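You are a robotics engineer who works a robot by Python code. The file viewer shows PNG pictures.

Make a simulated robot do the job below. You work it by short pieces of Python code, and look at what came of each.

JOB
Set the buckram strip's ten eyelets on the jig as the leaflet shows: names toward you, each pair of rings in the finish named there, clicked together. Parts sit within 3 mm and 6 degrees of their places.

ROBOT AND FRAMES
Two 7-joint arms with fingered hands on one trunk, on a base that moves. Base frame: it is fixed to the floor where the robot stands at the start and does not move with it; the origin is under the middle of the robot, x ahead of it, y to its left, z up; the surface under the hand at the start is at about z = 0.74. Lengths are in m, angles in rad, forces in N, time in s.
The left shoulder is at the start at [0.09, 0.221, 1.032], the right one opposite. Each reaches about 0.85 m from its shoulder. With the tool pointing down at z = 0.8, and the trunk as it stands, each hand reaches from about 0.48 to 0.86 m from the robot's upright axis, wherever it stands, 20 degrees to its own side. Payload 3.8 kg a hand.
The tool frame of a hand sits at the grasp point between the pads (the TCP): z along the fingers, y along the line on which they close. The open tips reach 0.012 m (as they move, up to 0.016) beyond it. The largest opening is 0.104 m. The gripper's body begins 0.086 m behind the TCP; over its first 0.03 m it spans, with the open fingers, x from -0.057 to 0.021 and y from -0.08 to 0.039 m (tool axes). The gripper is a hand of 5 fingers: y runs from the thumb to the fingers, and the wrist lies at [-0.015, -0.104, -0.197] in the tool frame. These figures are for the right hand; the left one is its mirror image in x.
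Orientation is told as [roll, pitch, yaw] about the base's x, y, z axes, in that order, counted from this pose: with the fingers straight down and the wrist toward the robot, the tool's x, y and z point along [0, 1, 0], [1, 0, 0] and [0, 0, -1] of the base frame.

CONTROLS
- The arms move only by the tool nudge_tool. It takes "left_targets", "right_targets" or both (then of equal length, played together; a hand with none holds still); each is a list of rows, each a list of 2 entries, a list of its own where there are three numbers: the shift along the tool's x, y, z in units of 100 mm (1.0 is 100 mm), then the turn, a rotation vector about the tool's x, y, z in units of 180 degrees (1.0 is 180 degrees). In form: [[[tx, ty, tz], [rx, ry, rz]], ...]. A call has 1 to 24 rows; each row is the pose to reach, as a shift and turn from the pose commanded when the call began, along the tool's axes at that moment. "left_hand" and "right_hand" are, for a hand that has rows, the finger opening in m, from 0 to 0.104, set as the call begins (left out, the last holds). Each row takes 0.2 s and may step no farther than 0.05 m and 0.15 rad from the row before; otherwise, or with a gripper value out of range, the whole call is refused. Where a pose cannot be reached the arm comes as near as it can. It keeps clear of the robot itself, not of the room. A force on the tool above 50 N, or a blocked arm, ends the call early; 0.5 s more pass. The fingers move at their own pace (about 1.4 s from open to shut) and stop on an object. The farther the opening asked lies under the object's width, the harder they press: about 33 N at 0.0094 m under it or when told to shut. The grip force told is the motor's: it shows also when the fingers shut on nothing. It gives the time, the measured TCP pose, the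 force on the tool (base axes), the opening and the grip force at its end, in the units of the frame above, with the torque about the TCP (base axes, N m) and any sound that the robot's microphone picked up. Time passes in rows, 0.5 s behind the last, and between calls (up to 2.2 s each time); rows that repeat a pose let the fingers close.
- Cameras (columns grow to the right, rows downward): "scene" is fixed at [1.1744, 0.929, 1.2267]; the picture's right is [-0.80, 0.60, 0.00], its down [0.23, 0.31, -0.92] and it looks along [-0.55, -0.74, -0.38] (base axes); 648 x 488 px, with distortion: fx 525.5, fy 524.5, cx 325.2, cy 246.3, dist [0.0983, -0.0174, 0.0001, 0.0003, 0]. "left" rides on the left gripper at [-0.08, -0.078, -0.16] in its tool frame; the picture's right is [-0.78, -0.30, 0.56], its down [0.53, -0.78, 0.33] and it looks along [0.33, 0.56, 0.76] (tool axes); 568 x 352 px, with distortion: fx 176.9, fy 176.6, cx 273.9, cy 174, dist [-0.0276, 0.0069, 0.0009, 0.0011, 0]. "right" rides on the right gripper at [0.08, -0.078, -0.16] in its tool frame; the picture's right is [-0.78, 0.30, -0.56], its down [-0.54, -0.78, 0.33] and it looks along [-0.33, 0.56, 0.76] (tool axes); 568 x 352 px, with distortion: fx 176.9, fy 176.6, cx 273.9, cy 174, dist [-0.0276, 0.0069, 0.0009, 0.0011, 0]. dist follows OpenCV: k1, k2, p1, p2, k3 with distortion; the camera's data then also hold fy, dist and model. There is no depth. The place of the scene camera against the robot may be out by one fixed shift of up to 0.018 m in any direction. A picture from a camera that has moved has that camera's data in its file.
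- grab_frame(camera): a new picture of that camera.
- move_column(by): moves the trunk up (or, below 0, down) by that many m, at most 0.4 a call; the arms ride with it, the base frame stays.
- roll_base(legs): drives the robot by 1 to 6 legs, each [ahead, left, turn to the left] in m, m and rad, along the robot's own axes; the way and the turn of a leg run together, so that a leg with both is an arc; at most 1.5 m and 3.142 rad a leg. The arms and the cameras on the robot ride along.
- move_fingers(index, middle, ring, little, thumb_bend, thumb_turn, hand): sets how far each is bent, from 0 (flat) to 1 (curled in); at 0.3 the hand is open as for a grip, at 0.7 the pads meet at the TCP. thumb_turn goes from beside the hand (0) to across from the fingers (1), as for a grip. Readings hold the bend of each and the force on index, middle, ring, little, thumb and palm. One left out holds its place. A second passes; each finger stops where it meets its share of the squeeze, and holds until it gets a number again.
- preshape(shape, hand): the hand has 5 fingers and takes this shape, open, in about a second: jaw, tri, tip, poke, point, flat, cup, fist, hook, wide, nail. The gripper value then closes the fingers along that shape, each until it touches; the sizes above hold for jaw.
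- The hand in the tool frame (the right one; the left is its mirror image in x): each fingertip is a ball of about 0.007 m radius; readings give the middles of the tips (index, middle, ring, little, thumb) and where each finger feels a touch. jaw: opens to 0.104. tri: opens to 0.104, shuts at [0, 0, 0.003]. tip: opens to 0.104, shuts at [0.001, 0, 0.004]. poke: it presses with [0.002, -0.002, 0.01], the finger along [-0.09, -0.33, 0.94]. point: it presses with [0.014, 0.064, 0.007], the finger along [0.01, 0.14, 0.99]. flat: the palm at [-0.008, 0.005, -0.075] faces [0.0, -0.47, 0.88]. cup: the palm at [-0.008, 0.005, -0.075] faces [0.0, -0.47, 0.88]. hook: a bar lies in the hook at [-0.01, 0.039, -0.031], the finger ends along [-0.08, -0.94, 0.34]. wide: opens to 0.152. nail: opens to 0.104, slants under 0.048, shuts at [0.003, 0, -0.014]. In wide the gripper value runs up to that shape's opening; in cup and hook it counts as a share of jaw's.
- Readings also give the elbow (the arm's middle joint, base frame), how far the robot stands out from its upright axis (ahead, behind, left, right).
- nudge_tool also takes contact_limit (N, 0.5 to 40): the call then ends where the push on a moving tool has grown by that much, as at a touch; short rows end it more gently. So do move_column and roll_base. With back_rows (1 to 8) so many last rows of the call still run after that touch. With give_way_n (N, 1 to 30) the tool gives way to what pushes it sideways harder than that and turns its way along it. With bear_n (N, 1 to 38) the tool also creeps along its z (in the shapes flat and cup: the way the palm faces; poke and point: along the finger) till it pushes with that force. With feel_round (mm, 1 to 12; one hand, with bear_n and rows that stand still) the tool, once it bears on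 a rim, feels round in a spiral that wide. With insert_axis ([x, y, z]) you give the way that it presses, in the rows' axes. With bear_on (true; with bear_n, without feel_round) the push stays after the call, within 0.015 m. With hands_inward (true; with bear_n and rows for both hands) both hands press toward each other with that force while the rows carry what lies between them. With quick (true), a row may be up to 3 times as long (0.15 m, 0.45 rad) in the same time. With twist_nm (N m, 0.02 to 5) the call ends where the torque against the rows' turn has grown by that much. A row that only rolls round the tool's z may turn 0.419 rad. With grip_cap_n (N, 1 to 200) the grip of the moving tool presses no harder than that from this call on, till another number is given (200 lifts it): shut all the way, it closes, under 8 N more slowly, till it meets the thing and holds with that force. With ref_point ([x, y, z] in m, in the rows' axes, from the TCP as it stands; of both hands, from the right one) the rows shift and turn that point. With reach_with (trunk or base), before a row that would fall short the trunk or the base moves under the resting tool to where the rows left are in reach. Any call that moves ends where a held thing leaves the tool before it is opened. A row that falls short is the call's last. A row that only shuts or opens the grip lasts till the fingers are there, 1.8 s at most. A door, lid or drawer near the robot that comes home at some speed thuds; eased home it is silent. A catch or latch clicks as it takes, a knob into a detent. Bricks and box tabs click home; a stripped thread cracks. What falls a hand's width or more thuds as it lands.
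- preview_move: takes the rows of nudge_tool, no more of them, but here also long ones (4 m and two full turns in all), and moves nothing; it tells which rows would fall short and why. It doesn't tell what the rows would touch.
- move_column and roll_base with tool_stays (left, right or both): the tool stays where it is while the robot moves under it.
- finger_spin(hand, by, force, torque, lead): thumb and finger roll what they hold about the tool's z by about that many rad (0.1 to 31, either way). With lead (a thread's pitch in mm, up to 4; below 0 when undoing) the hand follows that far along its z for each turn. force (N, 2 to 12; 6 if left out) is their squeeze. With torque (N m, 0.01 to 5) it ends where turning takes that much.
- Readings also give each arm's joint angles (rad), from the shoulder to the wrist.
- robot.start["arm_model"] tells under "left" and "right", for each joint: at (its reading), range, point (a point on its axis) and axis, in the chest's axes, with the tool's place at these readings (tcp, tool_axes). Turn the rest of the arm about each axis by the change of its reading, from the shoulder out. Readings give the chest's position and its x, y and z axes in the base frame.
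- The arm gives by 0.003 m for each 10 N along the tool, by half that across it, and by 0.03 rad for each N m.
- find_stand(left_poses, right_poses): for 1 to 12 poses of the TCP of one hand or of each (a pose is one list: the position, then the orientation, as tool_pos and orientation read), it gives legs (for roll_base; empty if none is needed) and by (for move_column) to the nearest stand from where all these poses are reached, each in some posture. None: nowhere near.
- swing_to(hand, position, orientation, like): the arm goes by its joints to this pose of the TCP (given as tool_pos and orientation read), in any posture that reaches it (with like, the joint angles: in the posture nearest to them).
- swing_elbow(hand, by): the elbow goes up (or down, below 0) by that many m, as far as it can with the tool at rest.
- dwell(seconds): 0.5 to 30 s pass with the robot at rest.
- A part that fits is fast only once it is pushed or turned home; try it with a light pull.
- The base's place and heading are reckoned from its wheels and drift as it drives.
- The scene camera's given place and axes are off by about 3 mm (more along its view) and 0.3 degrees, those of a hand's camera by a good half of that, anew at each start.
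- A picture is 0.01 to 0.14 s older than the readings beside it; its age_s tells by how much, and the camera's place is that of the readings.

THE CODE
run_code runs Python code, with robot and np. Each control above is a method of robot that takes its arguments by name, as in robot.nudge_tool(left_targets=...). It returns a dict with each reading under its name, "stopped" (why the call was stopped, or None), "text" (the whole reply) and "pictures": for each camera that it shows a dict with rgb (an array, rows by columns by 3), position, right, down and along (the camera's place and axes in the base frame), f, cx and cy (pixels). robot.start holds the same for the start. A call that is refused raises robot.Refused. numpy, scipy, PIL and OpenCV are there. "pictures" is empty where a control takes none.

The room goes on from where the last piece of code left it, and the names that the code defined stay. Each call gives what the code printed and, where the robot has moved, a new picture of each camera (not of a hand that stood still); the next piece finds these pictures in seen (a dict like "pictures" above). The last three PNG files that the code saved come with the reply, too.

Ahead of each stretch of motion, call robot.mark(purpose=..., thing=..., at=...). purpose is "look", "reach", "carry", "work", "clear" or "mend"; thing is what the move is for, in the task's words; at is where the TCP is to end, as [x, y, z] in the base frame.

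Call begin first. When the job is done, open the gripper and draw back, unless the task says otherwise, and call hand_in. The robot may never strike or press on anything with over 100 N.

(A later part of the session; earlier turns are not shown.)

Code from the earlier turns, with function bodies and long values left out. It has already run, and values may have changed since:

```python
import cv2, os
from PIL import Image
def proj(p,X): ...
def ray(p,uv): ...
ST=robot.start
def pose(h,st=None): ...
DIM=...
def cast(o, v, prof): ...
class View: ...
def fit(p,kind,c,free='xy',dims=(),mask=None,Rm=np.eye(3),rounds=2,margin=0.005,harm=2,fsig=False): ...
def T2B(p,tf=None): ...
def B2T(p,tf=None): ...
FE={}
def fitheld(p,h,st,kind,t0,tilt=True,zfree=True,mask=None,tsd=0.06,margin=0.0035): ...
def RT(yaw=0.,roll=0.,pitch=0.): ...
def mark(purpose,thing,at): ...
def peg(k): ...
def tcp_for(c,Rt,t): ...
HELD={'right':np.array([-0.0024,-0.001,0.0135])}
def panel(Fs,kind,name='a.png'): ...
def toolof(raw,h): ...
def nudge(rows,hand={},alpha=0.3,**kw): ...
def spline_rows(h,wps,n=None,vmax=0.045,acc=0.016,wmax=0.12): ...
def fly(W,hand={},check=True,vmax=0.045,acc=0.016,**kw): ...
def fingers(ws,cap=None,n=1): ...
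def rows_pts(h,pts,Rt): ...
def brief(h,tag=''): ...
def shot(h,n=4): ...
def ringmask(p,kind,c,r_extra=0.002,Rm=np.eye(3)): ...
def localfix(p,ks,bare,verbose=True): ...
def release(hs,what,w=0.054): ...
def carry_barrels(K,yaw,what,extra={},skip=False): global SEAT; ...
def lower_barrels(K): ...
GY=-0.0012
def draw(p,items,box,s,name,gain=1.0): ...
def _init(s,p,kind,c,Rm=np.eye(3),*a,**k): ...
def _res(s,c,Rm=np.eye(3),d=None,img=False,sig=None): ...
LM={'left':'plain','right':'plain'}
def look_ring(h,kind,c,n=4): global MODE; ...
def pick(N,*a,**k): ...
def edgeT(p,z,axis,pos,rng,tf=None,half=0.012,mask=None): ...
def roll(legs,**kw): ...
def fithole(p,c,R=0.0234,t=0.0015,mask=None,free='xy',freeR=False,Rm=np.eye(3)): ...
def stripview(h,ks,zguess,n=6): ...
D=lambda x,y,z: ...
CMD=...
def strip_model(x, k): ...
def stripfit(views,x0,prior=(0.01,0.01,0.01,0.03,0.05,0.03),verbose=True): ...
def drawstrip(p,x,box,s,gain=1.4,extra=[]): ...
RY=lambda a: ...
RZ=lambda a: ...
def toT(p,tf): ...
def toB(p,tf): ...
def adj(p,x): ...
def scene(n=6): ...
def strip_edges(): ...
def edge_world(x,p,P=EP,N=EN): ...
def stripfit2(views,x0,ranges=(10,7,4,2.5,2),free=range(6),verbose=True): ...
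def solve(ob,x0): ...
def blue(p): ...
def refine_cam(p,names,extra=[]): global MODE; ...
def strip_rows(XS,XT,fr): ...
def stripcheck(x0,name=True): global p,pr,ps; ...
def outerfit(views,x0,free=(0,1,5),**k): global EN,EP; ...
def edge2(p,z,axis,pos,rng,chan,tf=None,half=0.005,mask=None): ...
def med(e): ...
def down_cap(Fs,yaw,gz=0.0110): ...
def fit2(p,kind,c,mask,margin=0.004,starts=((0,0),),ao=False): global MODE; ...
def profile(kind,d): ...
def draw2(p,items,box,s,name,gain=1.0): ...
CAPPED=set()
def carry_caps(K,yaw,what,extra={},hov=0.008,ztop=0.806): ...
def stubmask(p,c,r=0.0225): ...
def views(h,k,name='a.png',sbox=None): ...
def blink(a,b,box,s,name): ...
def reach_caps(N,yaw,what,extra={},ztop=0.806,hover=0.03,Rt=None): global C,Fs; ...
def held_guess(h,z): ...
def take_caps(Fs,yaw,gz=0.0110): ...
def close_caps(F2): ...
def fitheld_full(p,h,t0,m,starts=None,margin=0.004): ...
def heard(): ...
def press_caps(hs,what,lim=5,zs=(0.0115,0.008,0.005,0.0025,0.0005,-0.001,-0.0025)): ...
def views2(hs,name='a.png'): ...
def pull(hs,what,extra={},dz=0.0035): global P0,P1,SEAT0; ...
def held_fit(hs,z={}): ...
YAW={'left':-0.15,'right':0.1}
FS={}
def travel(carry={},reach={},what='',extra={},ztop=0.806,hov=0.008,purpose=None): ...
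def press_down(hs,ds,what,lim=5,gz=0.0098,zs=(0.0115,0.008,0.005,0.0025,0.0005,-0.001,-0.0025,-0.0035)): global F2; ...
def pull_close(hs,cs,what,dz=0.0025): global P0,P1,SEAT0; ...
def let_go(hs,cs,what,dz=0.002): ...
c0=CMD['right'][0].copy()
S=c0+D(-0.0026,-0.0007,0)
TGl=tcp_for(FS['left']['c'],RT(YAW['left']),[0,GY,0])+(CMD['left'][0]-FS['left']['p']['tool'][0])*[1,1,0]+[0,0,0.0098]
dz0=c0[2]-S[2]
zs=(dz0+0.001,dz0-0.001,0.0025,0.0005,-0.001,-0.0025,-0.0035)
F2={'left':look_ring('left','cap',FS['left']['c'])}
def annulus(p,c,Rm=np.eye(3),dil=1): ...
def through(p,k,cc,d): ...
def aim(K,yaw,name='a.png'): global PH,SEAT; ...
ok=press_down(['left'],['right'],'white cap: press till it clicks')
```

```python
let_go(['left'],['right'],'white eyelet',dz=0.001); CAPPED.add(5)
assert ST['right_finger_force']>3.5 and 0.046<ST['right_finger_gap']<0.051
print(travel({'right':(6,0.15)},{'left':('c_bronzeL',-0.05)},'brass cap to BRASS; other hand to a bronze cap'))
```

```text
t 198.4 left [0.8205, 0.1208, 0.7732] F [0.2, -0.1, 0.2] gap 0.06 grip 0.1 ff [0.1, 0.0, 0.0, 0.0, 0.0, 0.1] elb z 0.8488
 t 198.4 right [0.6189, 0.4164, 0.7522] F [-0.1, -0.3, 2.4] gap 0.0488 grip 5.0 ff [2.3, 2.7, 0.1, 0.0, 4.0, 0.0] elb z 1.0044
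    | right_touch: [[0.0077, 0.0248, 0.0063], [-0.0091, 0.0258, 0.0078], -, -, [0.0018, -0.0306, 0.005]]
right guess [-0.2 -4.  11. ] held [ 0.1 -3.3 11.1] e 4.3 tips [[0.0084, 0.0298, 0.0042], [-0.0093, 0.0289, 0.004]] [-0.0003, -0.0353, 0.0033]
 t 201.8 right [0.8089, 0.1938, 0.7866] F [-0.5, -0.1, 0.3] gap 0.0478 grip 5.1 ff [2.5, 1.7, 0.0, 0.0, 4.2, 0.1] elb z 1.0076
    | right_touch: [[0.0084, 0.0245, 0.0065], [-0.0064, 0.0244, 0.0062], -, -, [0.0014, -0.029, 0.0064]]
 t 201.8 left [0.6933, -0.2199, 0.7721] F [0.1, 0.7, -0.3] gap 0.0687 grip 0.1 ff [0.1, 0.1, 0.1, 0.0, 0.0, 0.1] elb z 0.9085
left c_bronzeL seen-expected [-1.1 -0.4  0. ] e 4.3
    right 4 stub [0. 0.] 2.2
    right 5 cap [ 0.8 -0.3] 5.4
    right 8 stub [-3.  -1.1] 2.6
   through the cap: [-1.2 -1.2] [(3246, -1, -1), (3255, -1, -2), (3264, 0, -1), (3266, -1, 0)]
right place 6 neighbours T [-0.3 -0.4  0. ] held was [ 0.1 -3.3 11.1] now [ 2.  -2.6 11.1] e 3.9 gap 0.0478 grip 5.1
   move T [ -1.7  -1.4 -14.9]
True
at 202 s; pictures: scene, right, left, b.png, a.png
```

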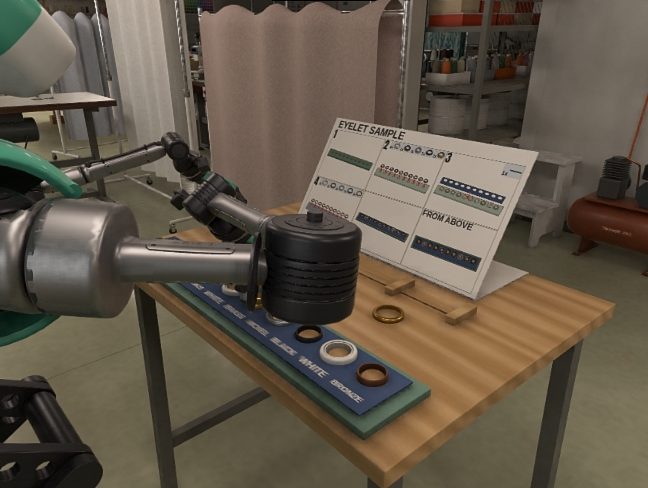

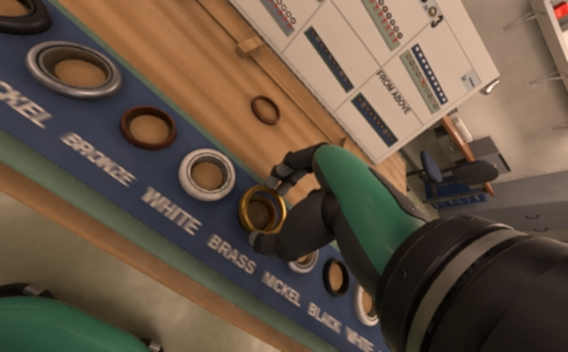

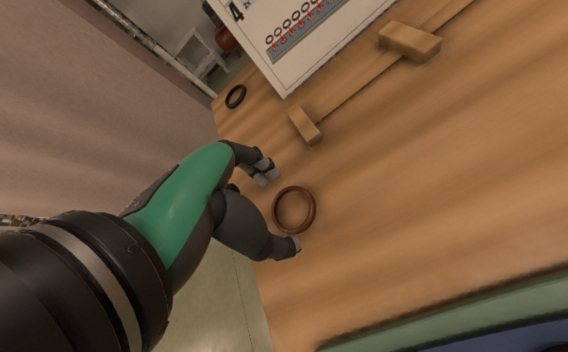

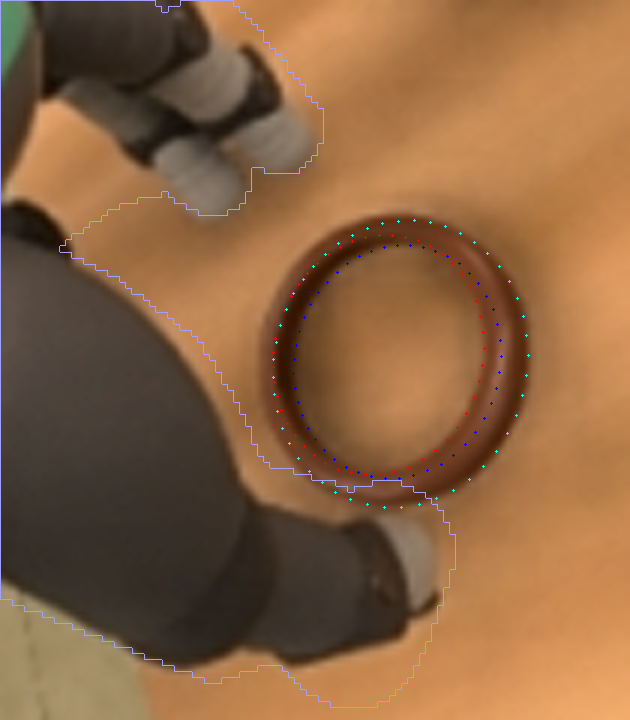

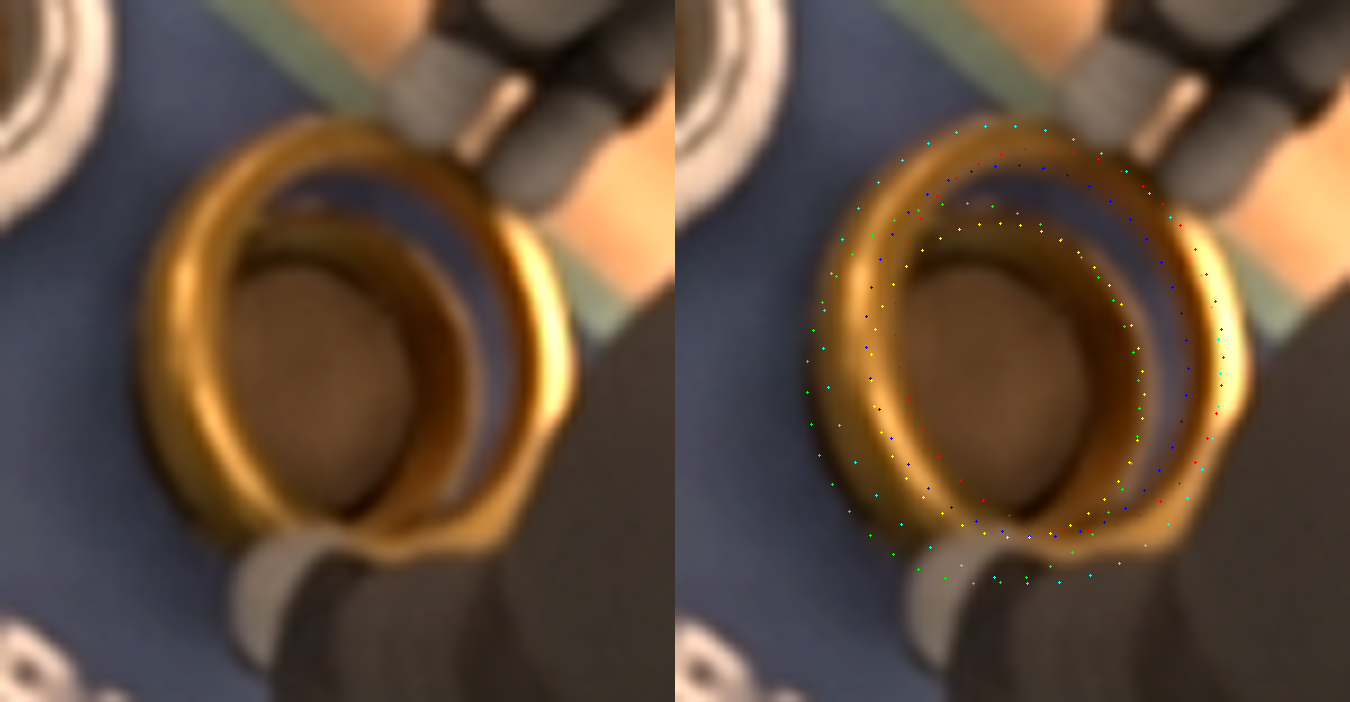

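```python
ok=press_down(['right'],[],'brass cap: press till it clicks'); print(ok,heard())
if 'snap' in ''.join(heard()): pull_close(['right'],[],'brass cap: light pull to check the click',dz=0.003)
```

```text
STOP: stopped in row 8 (right hand): the force on the tool changed by as much as was asked; the commanded pose now lies on the row's line, as far along as the tool got
 t 203.9 right [0.8098, 0.1944, 0.7739] F [0.8, 0.1, 1.6] gap 0.0469 grip 5.0 ff [2.9, 1.5, 0.0, 0.0, 4.5, 0.0] elb z 0.9968
    | right_touch: [[0.0083, 0.0249, 0.0062], [-0.0072, 0.024, 0.0058], -, -, [0.002, -0.0298, 0.0054]]
    | heard: snap
    | stopped in row 8 (right hand): the force on the tool changed by as much as was asked; the commanded pose now lies on the row's line, as far along as the tool got
   off seat [-1.5 -0.7  1.3] torque [0.0, 0.0, 0.01]
True ['heard: snap']
 t 204.7 right [0.8115, 0.1939, 0.7759] F [-0.5, 0.3, 1.2] gap 0.0454 grip 4.8 ff [1.6, 0.8, 0.0, 0.0, 2.4, 0.0] elb z 1.0015
    | right_touch: [[0.0085, 0.0243, 0.0068], [-0.0075, 0.0228, 0.0079], -, -, [0.0018, -0.0298, 0.0085]]
   rose [ 1.2 -0.2  2.8]
at 205 s; pictures: scene, right, a.png, c.png
```

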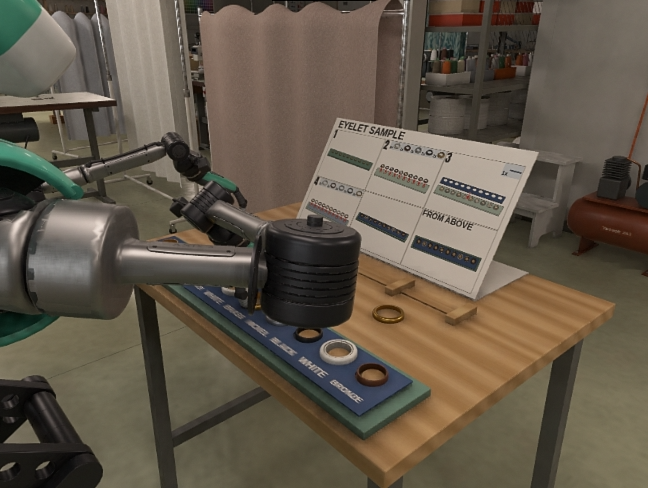

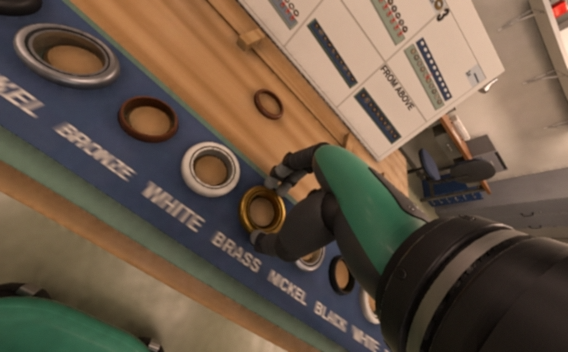

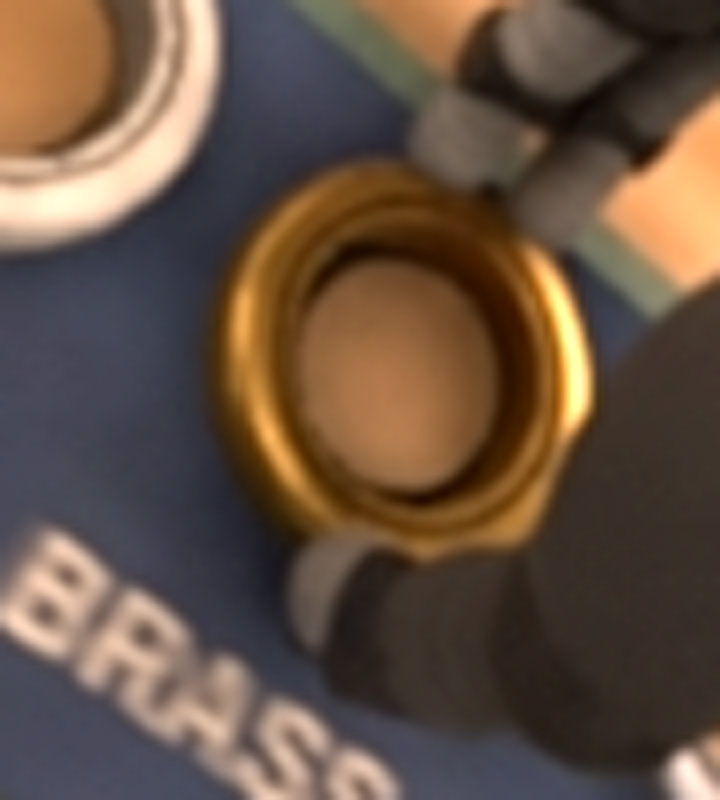

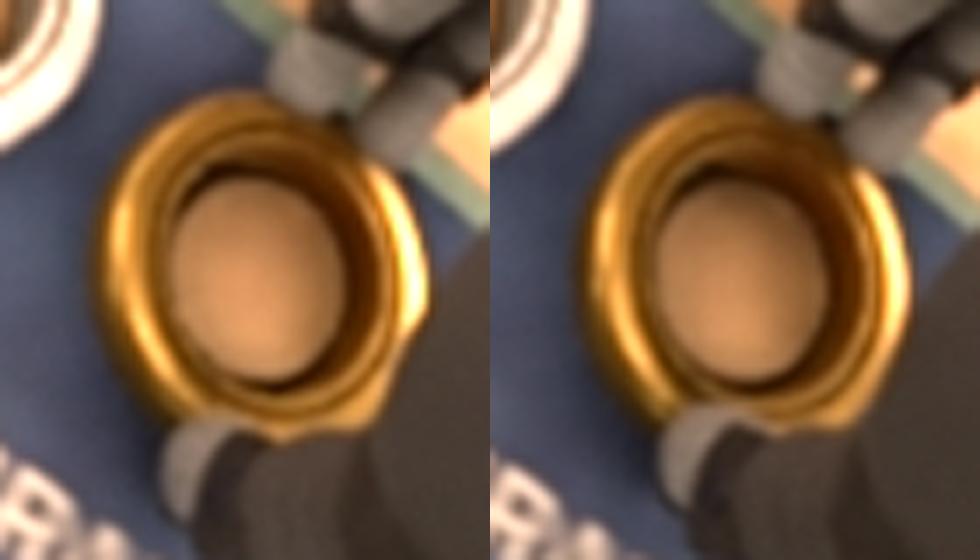

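```python
let_go(['right'],[],'brass eyelet',dz=0.0005); CAPPED.add(6)
ok=travel({}, {'right':('c_bronzeM',0.2)},'bronze caps'); print(ok)
FS['left']=look_ring('left','cap',FS['left']['c'])
if ok:
    ok=press_down([],['left','right'],'bronze caps')
    print(ok)
```

```text
t 205.6 right [0.8129, 0.1949, 0.7764] F [0.0, -0.2, -0.8] gap 0.0556 grip 0.0 ff [0.0, 0.0, 0.1, 0.0, 0.0, 0.0] elb z 1.0035
 t 208.5 right [0.6507, 0.0962, 0.7712] F [0.6, 0.3, 0.2] gap 0.0675 grip 0.2 ff [0.0, 0.0, 0.0, 0.0, 0.0, 0.0] elb z 0.9954
right c_bronzeM seen-expected [-1.5  3.7  0. ] e 2.9
False
at 208 s; pictures: scene, right, b.png
```

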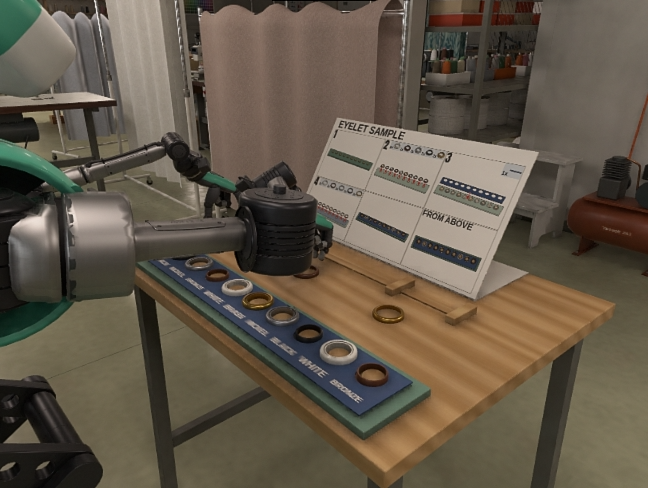

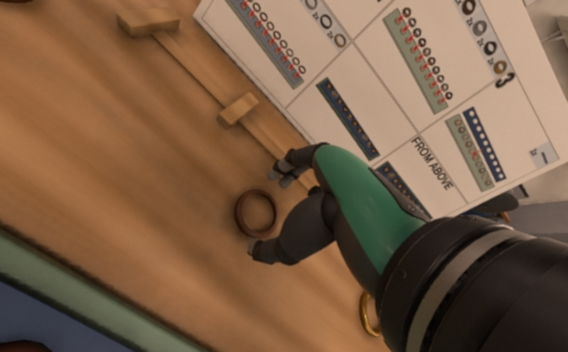

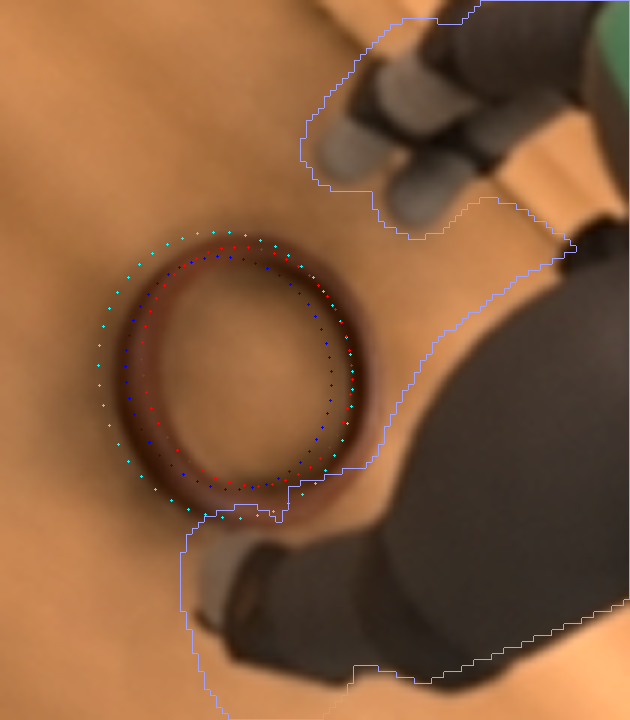

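```python
p=FS['right']['p']; c=T2B(FE['c_bronzeM'][1])
F=fit2(p,'cap',c,p['m']); print('fit2',((B2T(F['c'])-B2T(c))*1000).round(1),F['e'])
MODE='orth'; Fo=fit(p,'cap',c,mask=p['m'],margin=0.004,rounds=3); MODE='plain'; print('orth',((B2T(Fo['c'])-B2T(c))*1000).round(1),Fo['e'])
ims=[draw2(p,[('cap',q)],(222,175,292,250),9,None,1.7) for q in (c,F['c'],Fo['c'])]
Image.fromarray(np.hstack(ims)).save('a.png')
panel({'left':FS['left']},'cap','b.png'); print(B2T(FS['left']['c']))
```

```text
fit2 [-0.5 -0.   0. ] 2.170680935695361
orth [-0.7 -0.6  0. ] 1.3253146470989194
[0.1717 0.3554 0.741 ]
at 208 s; pictures: a.png, b.png
```

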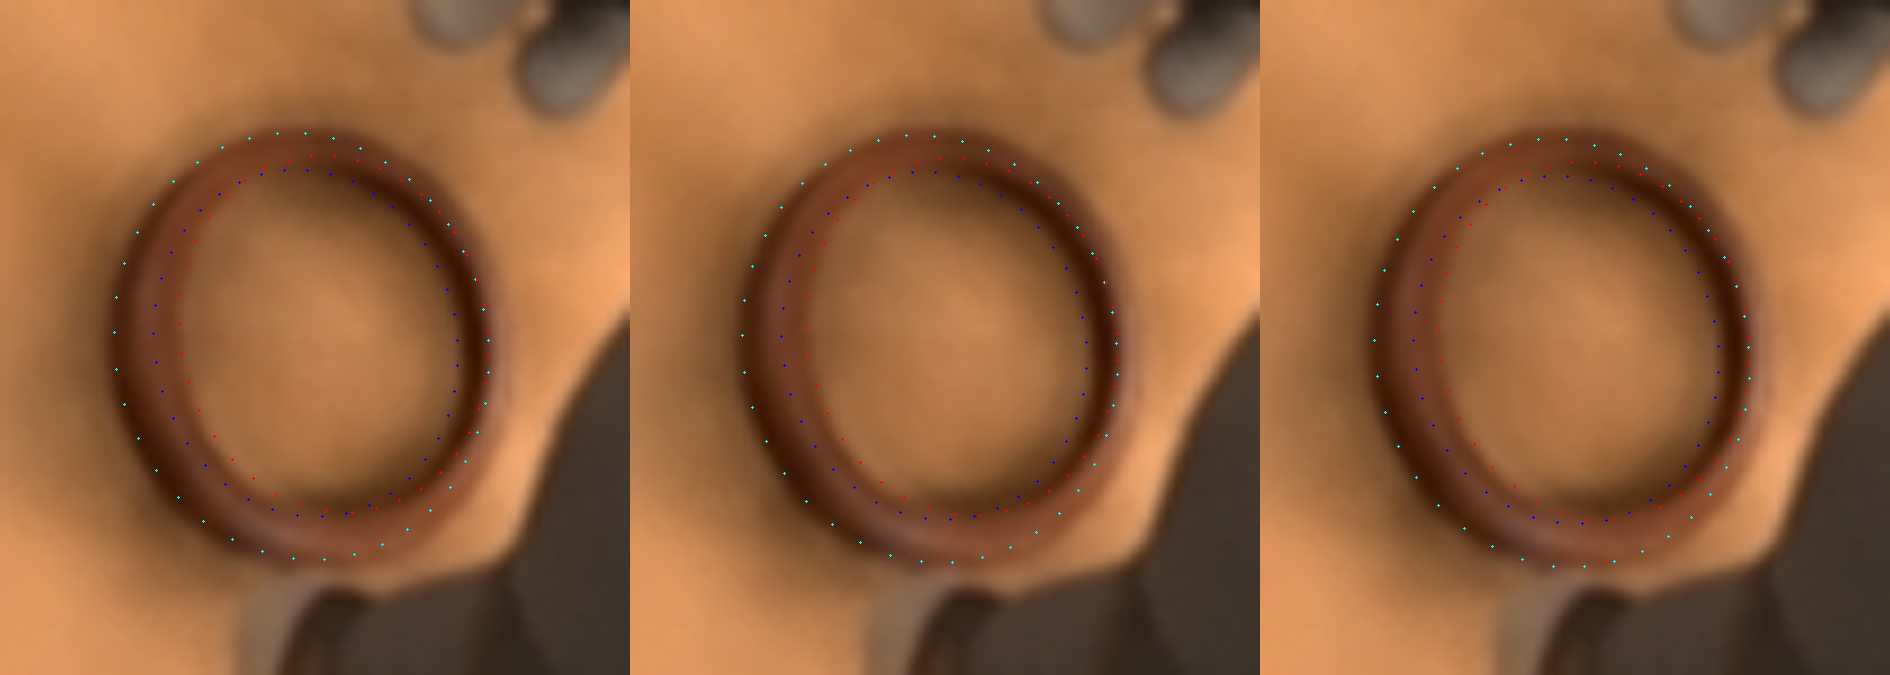

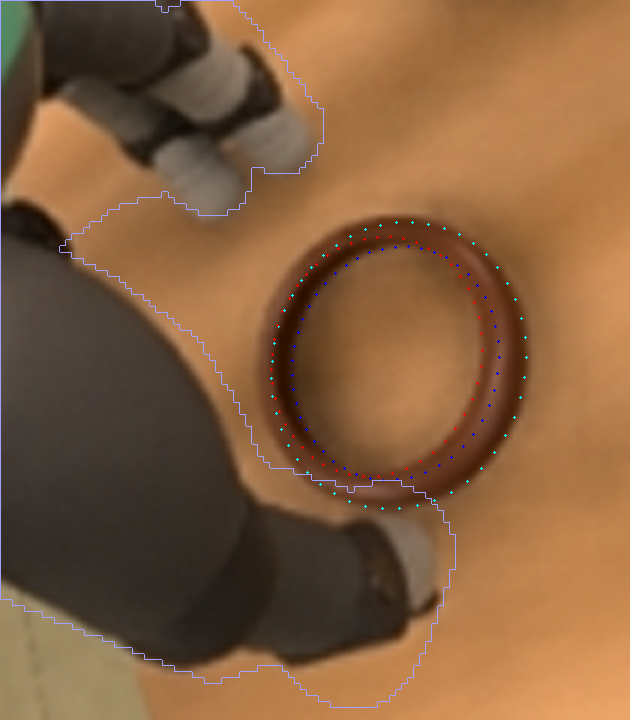

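```python
FS['right']['c']=F['c']; LM['right']='orth'
ok=press_down([],['left','right'],'bronze caps'); print(ok)
def low(h): return F2[h]['t'][2]<0.0116 or ST.get(h+'_touch') is not None
if ok and low('left') and low('right'):
    fingers({'left':0.0,'right':0.0},cap=6,n=2); brief('left'); brief('right'); held_fit(['left','right'])
```

```text
left at grip height [-0.2 -0.  11.2] e 3.7 F [0.1, -0.5, -0.1] [0.0, 0.3, 0.0, 0.1, 0.0, 0.1] 0.7528 None
right at grip height [-0.1 -1.5 10.7] e 1.2 F [0.5, 1.1, 4.2] [1.9, 1.7, 0.1, 0.0, 0.0, 0.0] 0.752 [[0.0132, 0.0442, 0.0126], [-0.0109, 0.0403, 0.0114], None, None, None]
True
 t 211.5 left [0.6943, -0.2177, 0.753] F [0.4, 0.4, 0.3] gap 0.0489 grip 4.6 ff [1.9, 2.2, 0.1, 0.0, 4.0, 0.0] elb z 0.9019
    | left_mean force: [-0.28, -0.08, 0.85]
    | left_touch: [[-0.008, 0.0263, 0.0061], [0.0074, 0.0256, 0.0057], -, -, [-0.0016, -0.0281, 0.0047]]
 t 211.5 right [0.6522, 0.0962, 0.7524] F [0.9, 0.0, 4.9] gap 0.0503 grip 4.6 ff [2.0, 2.4, 0.0, 0.1, 5.0, 0.0] elb z 0.9889
    | right_mean force: [0.27, 0.3, 3.9]
    | right_touch: [[0.0089, 0.0282, 0.0077], [-0.0095, 0.0293, 0.0076], -, -, [0.0008, -0.0319, 0.0079]]
left guess [-0.  -1.9 11. ] held [-0.9 -2.9 11.6] e 3.4 tips [[-0.0086, 0.0309, 0.0037], [0.009, 0.0307, 0.0043]] [-0.0002, -0.0327, 0.0036]
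right guess [-0.2 -2.  11. ] held [-0.8 -1.8 11.4] e 1.1 tips [[0.009, 0.0318, 0.0041], [-0.0097, 0.0318, 0.0042]] [-0.0003, -0.0338, 0.0034]
at 211 s; pictures: scene, right, left, b.png, a.png
```

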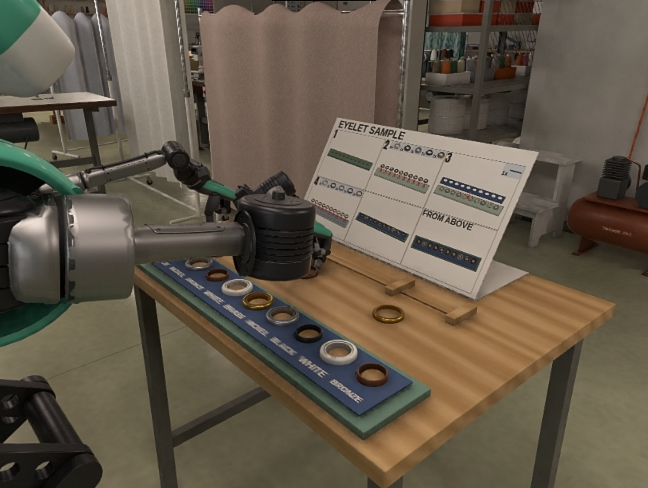

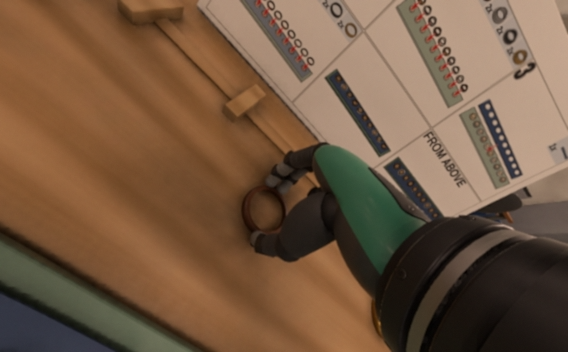

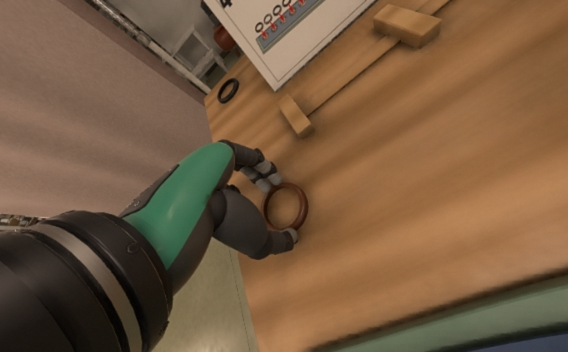

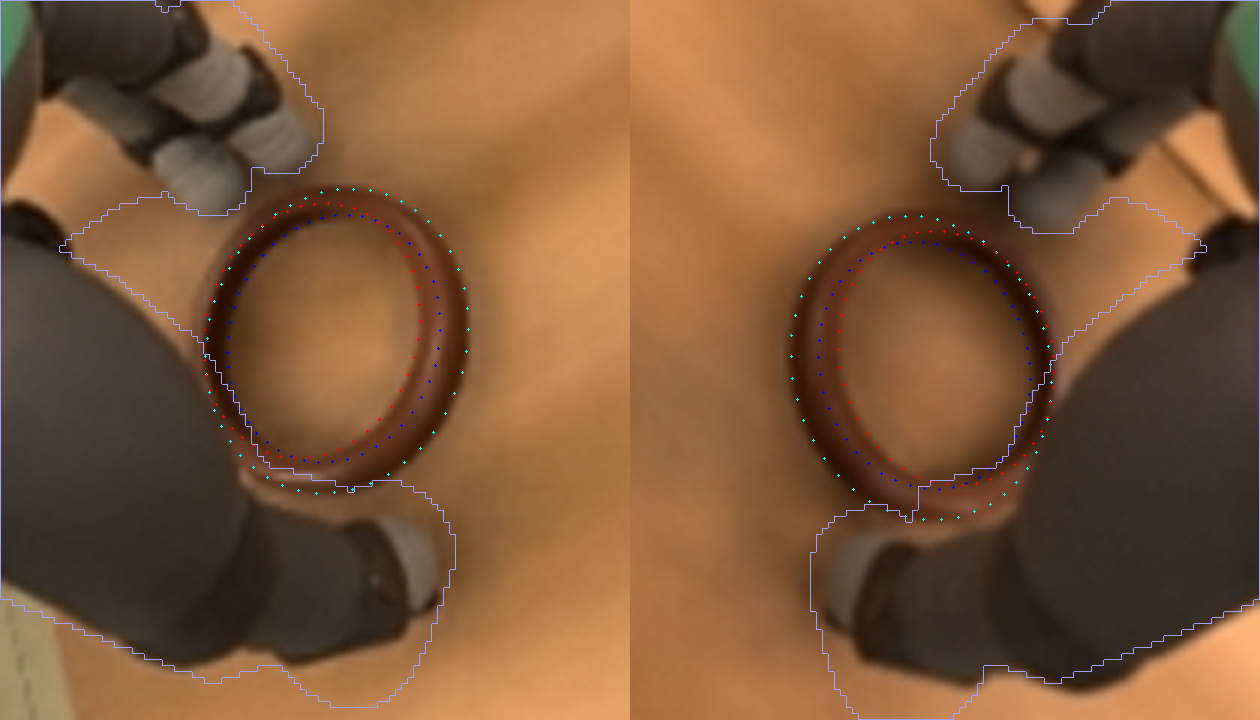

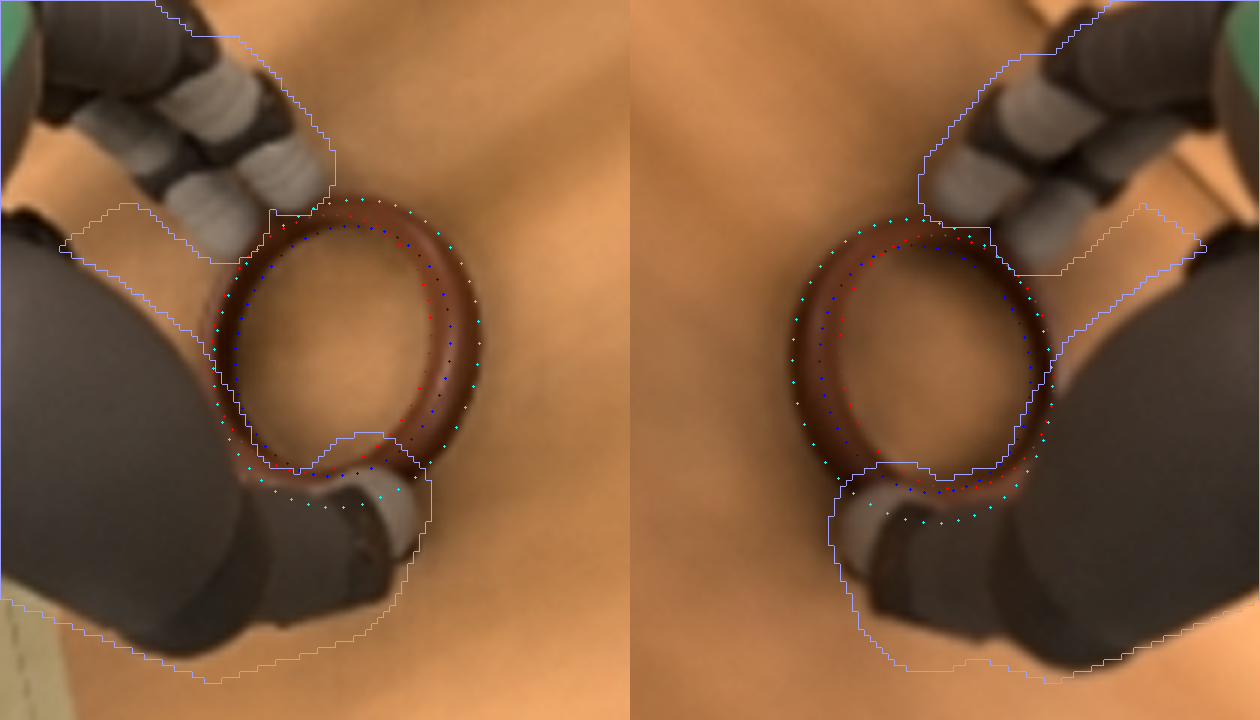

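```python
print(travel({'left':(4,-0.15),'right':(10,0.1)},{},'bronze caps to the two BRONZE places'))
```

```text
t 215.0 left [0.8308, 0.0509, 0.787] F [0.1, 0.1, -0.1] gap 0.0482 grip 5.0 ff [2.2, 1.9, 0.0, 0.0, 3.9, 0.1] elb z 0.8635
    | left_touch: [[-0.0076, 0.0259, 0.0056], [0.0071, 0.0248, 0.0068], -, -, [-0.0008, -0.028, 0.0047]]
 t 215.0 right [0.773, 0.4809, 0.7875] F [0.6, 0.0, -0.3] gap 0.0489 grip 5.3 ff [2.1, 1.6, 0.1, 0.1, 3.9, 0.0] elb z 1.0313
    | right_touch: [[0.0083, 0.0261, 0.006], [-0.0075, 0.0267, 0.005], -, -, [0.0011, -0.0279, 0.0046]]
    left 2 cap [0.  0.1] 1.9
    left 5 cap [0.3 0.2] 11.5
    left 6 cap [0.2 0.8] 11.3
   through the cap: [-0.9  0.9] [(3321, -1, 1), (3331, -1, 0), (3332, 0, 1), (3336, -1, 2)]
left place 4 neighbours T [0.2 0.3 0. ] held was [-0.9 -2.9 11.6] now [-0.8 -3.  11.6] e 2.5 gap 0.0482 grip 5.0
   move T [  0.1   0.7 -14.9]
    right 8 stub [-0.2  0.8] 2.5
    right 9 cap [-0.   0.8] 6.2
   through the cap: [-2.9 -0.1] [(3263, -3, 0), (3274, -2, 0), (3277, -3, -1), (3277, -3, 1)]
right place 10 neighbours T [-0.1  0.8  0. ] held was [-0.8 -1.8 11.4] now [-0.4 -1.6 11.4] e 1.7 gap 0.0489 grip 5.3
   move T [ -2.    1.4 -15.1]
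True
at 215 s; pictures: scene, right, left, a.png
```

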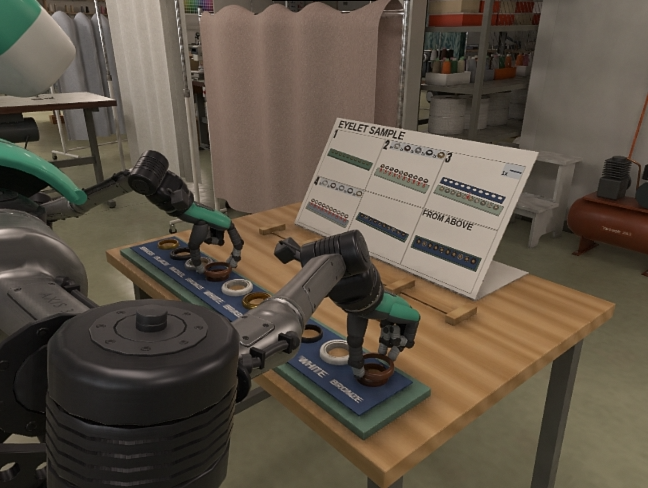

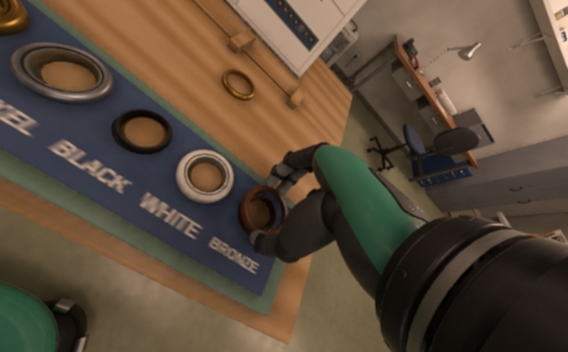

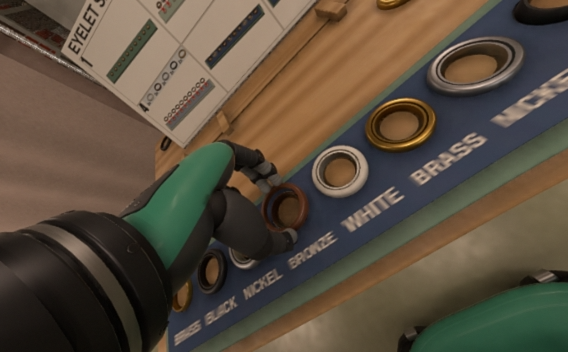

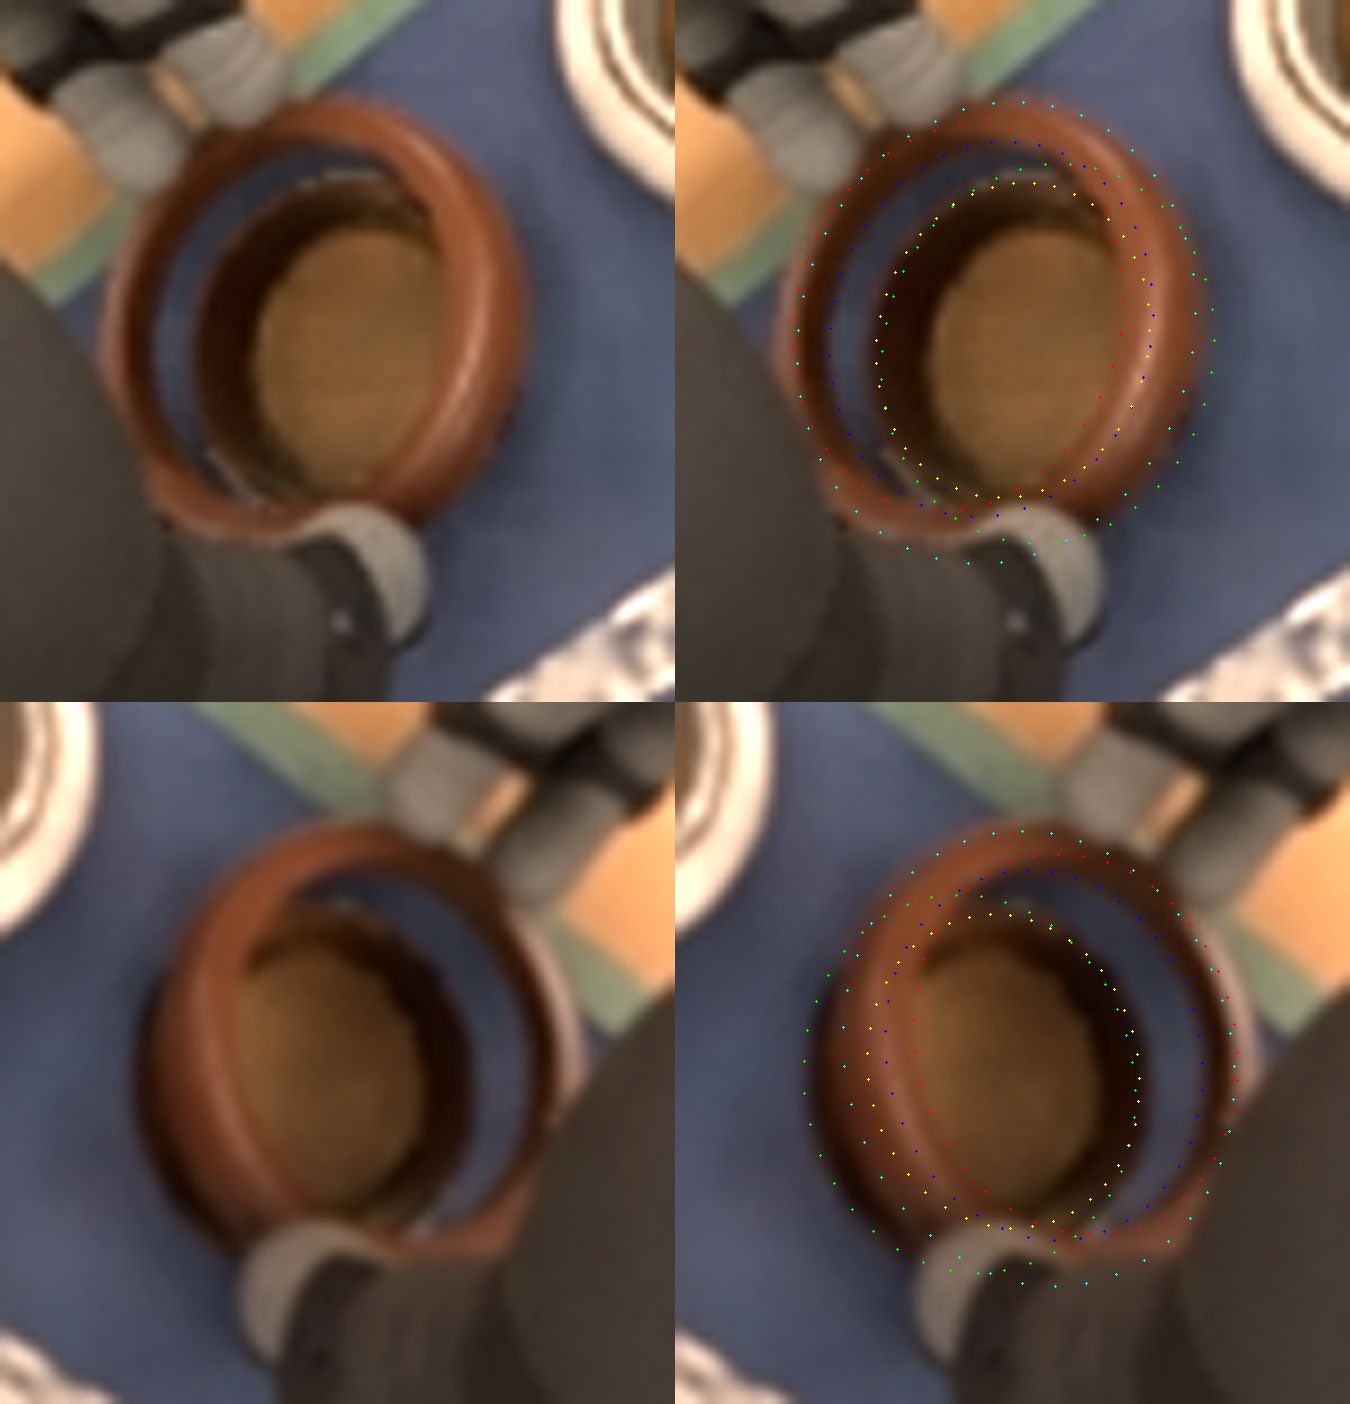

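```python
zs=(0.0115,0.008,0.005,0.0025,0.0005,-0.001,-0.0025,-0.0035)
mark('work','bronze caps: press till each clicks',SEAT['left'][0])
nudge({'left':rows_pts('left',[SEAT['left'][0]+[0,0,z] for z in zs],SEAT['left'][1]),
       'right':rows_pts('right',[SEAT['right'][0]+[0,0,z] for z in (0.013,0.0105,0.008,0.006,0.0045,0.0035,0.003,0.003)],SEAT['right'][1])},contact_limit=5)
for h in ('left','right'): brief(h); print('   off seat',((pose(h)[0]-SEAT[h][0])*1000).round(1),'torque',ST[h+'_torque'])
if 'snap' in ''.join(heard()) and '(left hand)' in (ST['stopped'] or ''):
    press_caps(['right'],'bronze cap: press till it clicks',zs=(0.0015,0.0,-0.0012,-0.0025,-0.0035))
    views2(['left','right'])
    if 'snap' in ''.join(heard()): pull_close(['left','right'],[],'bronze caps: light pull to check the clicks')
else: views2(['left','right'])
```

```text
t 217.1 left [0.8298, 0.0498, 0.7736] F [-1.0, 0.7, 4.1] gap 0.0478 grip 5.2 ff [3.9, 2.7, 0.0, 0.0, 5.2, 0.0] elb z 0.8579
    | left_touch: [[-0.0077, 0.0264, 0.0071], [0.0073, 0.0254, 0.006], -, -, [-0.0012, -0.0277, 0.0045]]
    | heard: snap
   off seat [-0.  -0.2  0.5] torque [0.01, 0.03, -0.02]
 t 217.1 right [0.7745, 0.4783, 0.7757] F [0.2, 0.3, -0.1] gap 0.0488 grip 5.2 ff [1.8, 1.9, 0.1, 0.0, 3.7, 0.0] elb z 1.0298
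    | right_touch: [[0.0085, 0.0263, 0.0054], [-0.0066, 0.0262, 0.0057], -, -, [-0.0004, -0.0277, 0.0065]]
    | heard: snap
   off seat [-1.2  0.2  2.8] torque [-0.02, -0.03, 0.01]
at 217 s; pictures: scene, right, left, a.png
```

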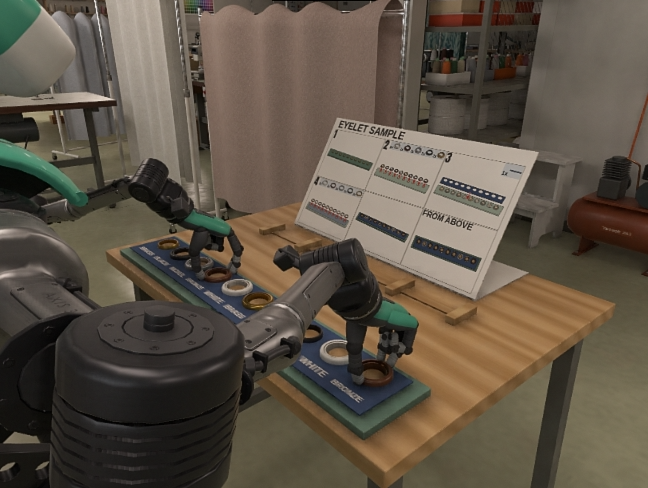

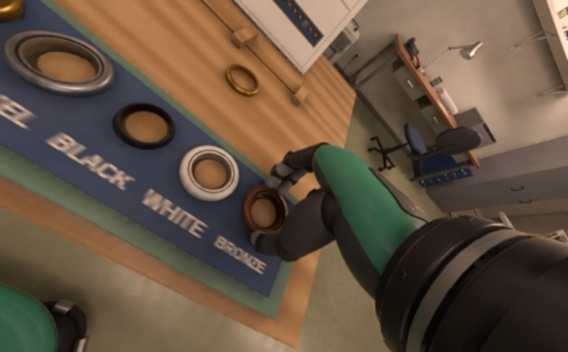

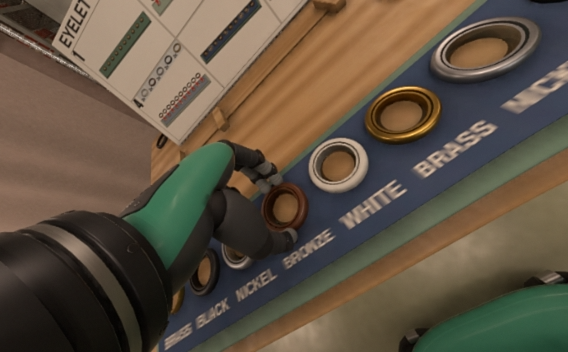

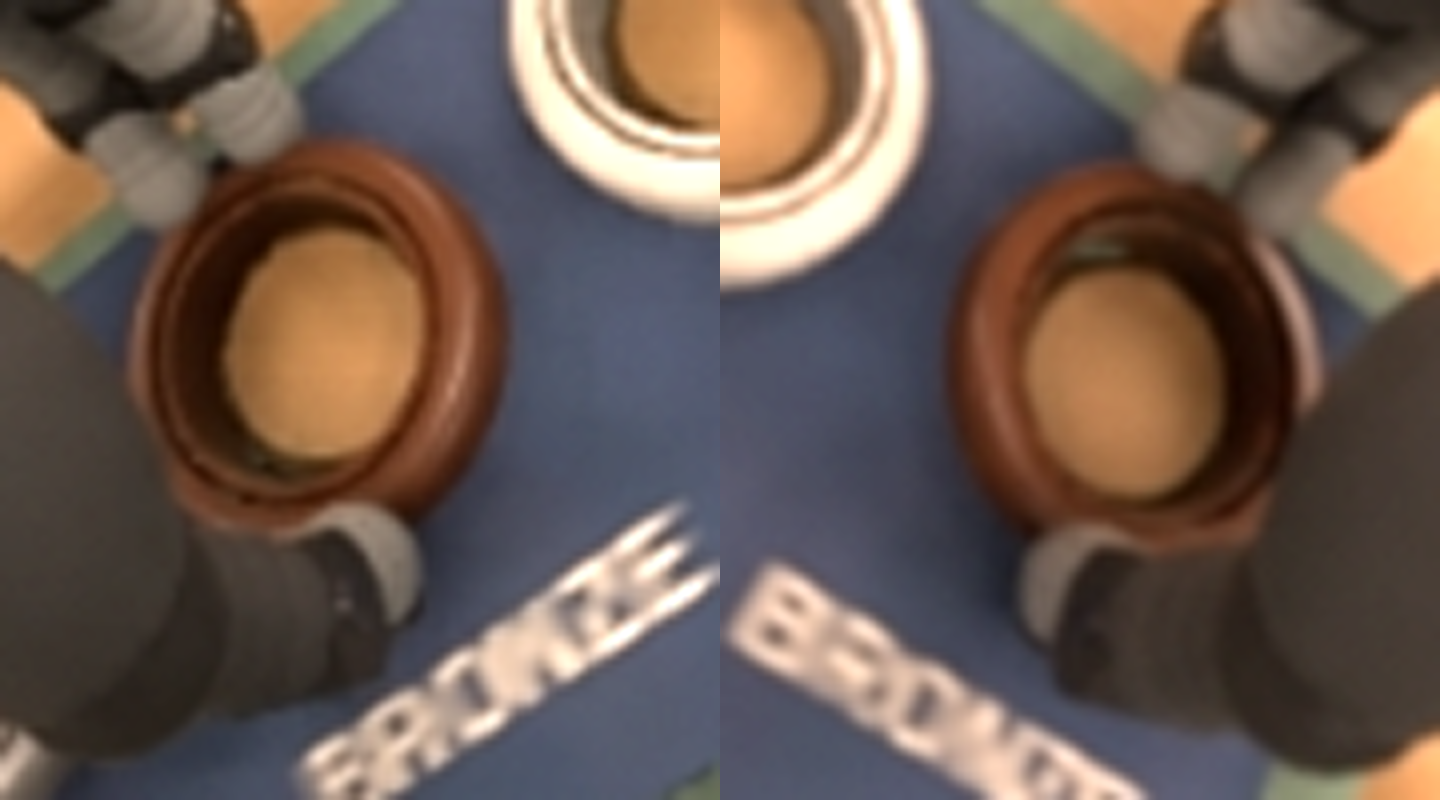

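```python
press_caps(['right'],'bronze cap: press till it clicks',zs=(0.0015,0.0,-0.0012,-0.0025,-0.0035))
print(B2T(CMD['left'][0]),B2T(pose('left')[0]),ST['left_ft_force'])
views2(['left','right'])
if 'snap' in ''.join(heard()):
    hs=['left','right']; SEAT0={}
    for h in hs:
        z=SEAT[h][0][2]+0.0003 if ST[h+'_ft_force'][2]>3 else CMD[h][0][2]
        SEAT0[h]=(np.r_[0.5*(CMD[h][0]+SEAT[h][0])[:2],z],SEAT[h][1])
    P0={h:shot(h,5) for h in hs}
    mark('work','bronze caps: light pull to check the clicks',SEAT0['left'][0]+[0,0,0.0025])
    nudge({h:rows_pts(h,[SEAT0[h][0]+[0,0,z] for z in (0.001,0.0025)],SEAT0[h][1]) for h in hs})
    P1={h:shot(h,5) for h in hs}; ims=[]
    for h in hs:
        brief(h); print('   rose',((P1[h]['tool'][0]-P0[h]['tool'][0])*1000).round(1))
        box=(252,172,322,252) if h=='left' else (226,172,296,252)
        ims+=[draw2(P0[h],[],box,7,None,2.0),draw2(P1[h],[],box,7,None,2.0)]
    Image.fromarray(np.hstack(ims)).save('c.png')
```

```text
STOP: stopped in row 4 (right hand): the force on the tool changed by as much as was asked; the commanded pose now lies on the row's line, as far along as the tool got
 t 218.5 right [0.7757, 0.479, 0.775] F [-1.0, 0.0, 1.2] gap 0.0425 grip 5.6 ff [1.6, 2.6, 0.0, 0.1, 4.0, 0.0] elb z 1.0299
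    | right_touch: [[0.0076, 0.0244, 0.0057], [-0.0061, 0.0278, 0.0107], -, -, [-0.0016, -0.0266, 0.0068]]
    | heard: snap
    | stopped in row 4 (right hand): the force on the tool changed by as much as was asked; the commanded pose now lies on the row's line, as far along as the tool got
   off seat [-0.   0.9  2.1] torque [-0.01, -0.06, -0.03]
[0.0027 0.1091 0.7696] [0.0025 0.1113 0.7734] [-1.1, 0.1, 3.2]
 t 219.4 left [0.8293, 0.0477, 0.7776] F [-1.1, -0.3, -2.5] gap 0.035 grip 6.1 ff [2.2, 3.5, 0.0, 0.0, 4.2, 0.1] elb z 0.8605
    | left_touch: [[-0.0051, 0.0263, 0.0119], [0.0048, 0.0252, 0.0114], -, -, [0.001, -0.0294, 0.0118]]
   rose [-1.2  0.4  3.1]
 t 219.4 right [0.7758, 0.4776, 0.7759] F [-1.0, 1.7, -0.8] gap 0.0389 grip 6.3 ff [1.2, 2.8, 0.0, 0.0, 4.5, 0.1] elb z 1.0302
    | right_touch: [[0.0083, 0.0253, 0.0097], [-0.0069, 0.027, 0.012], -, -, [-0.0049, -0.0276, 0.0091]]
   rose [-0.4 -1.1  1.6]
at 219 s; pictures: scene, right, left, a.png, c.png
```

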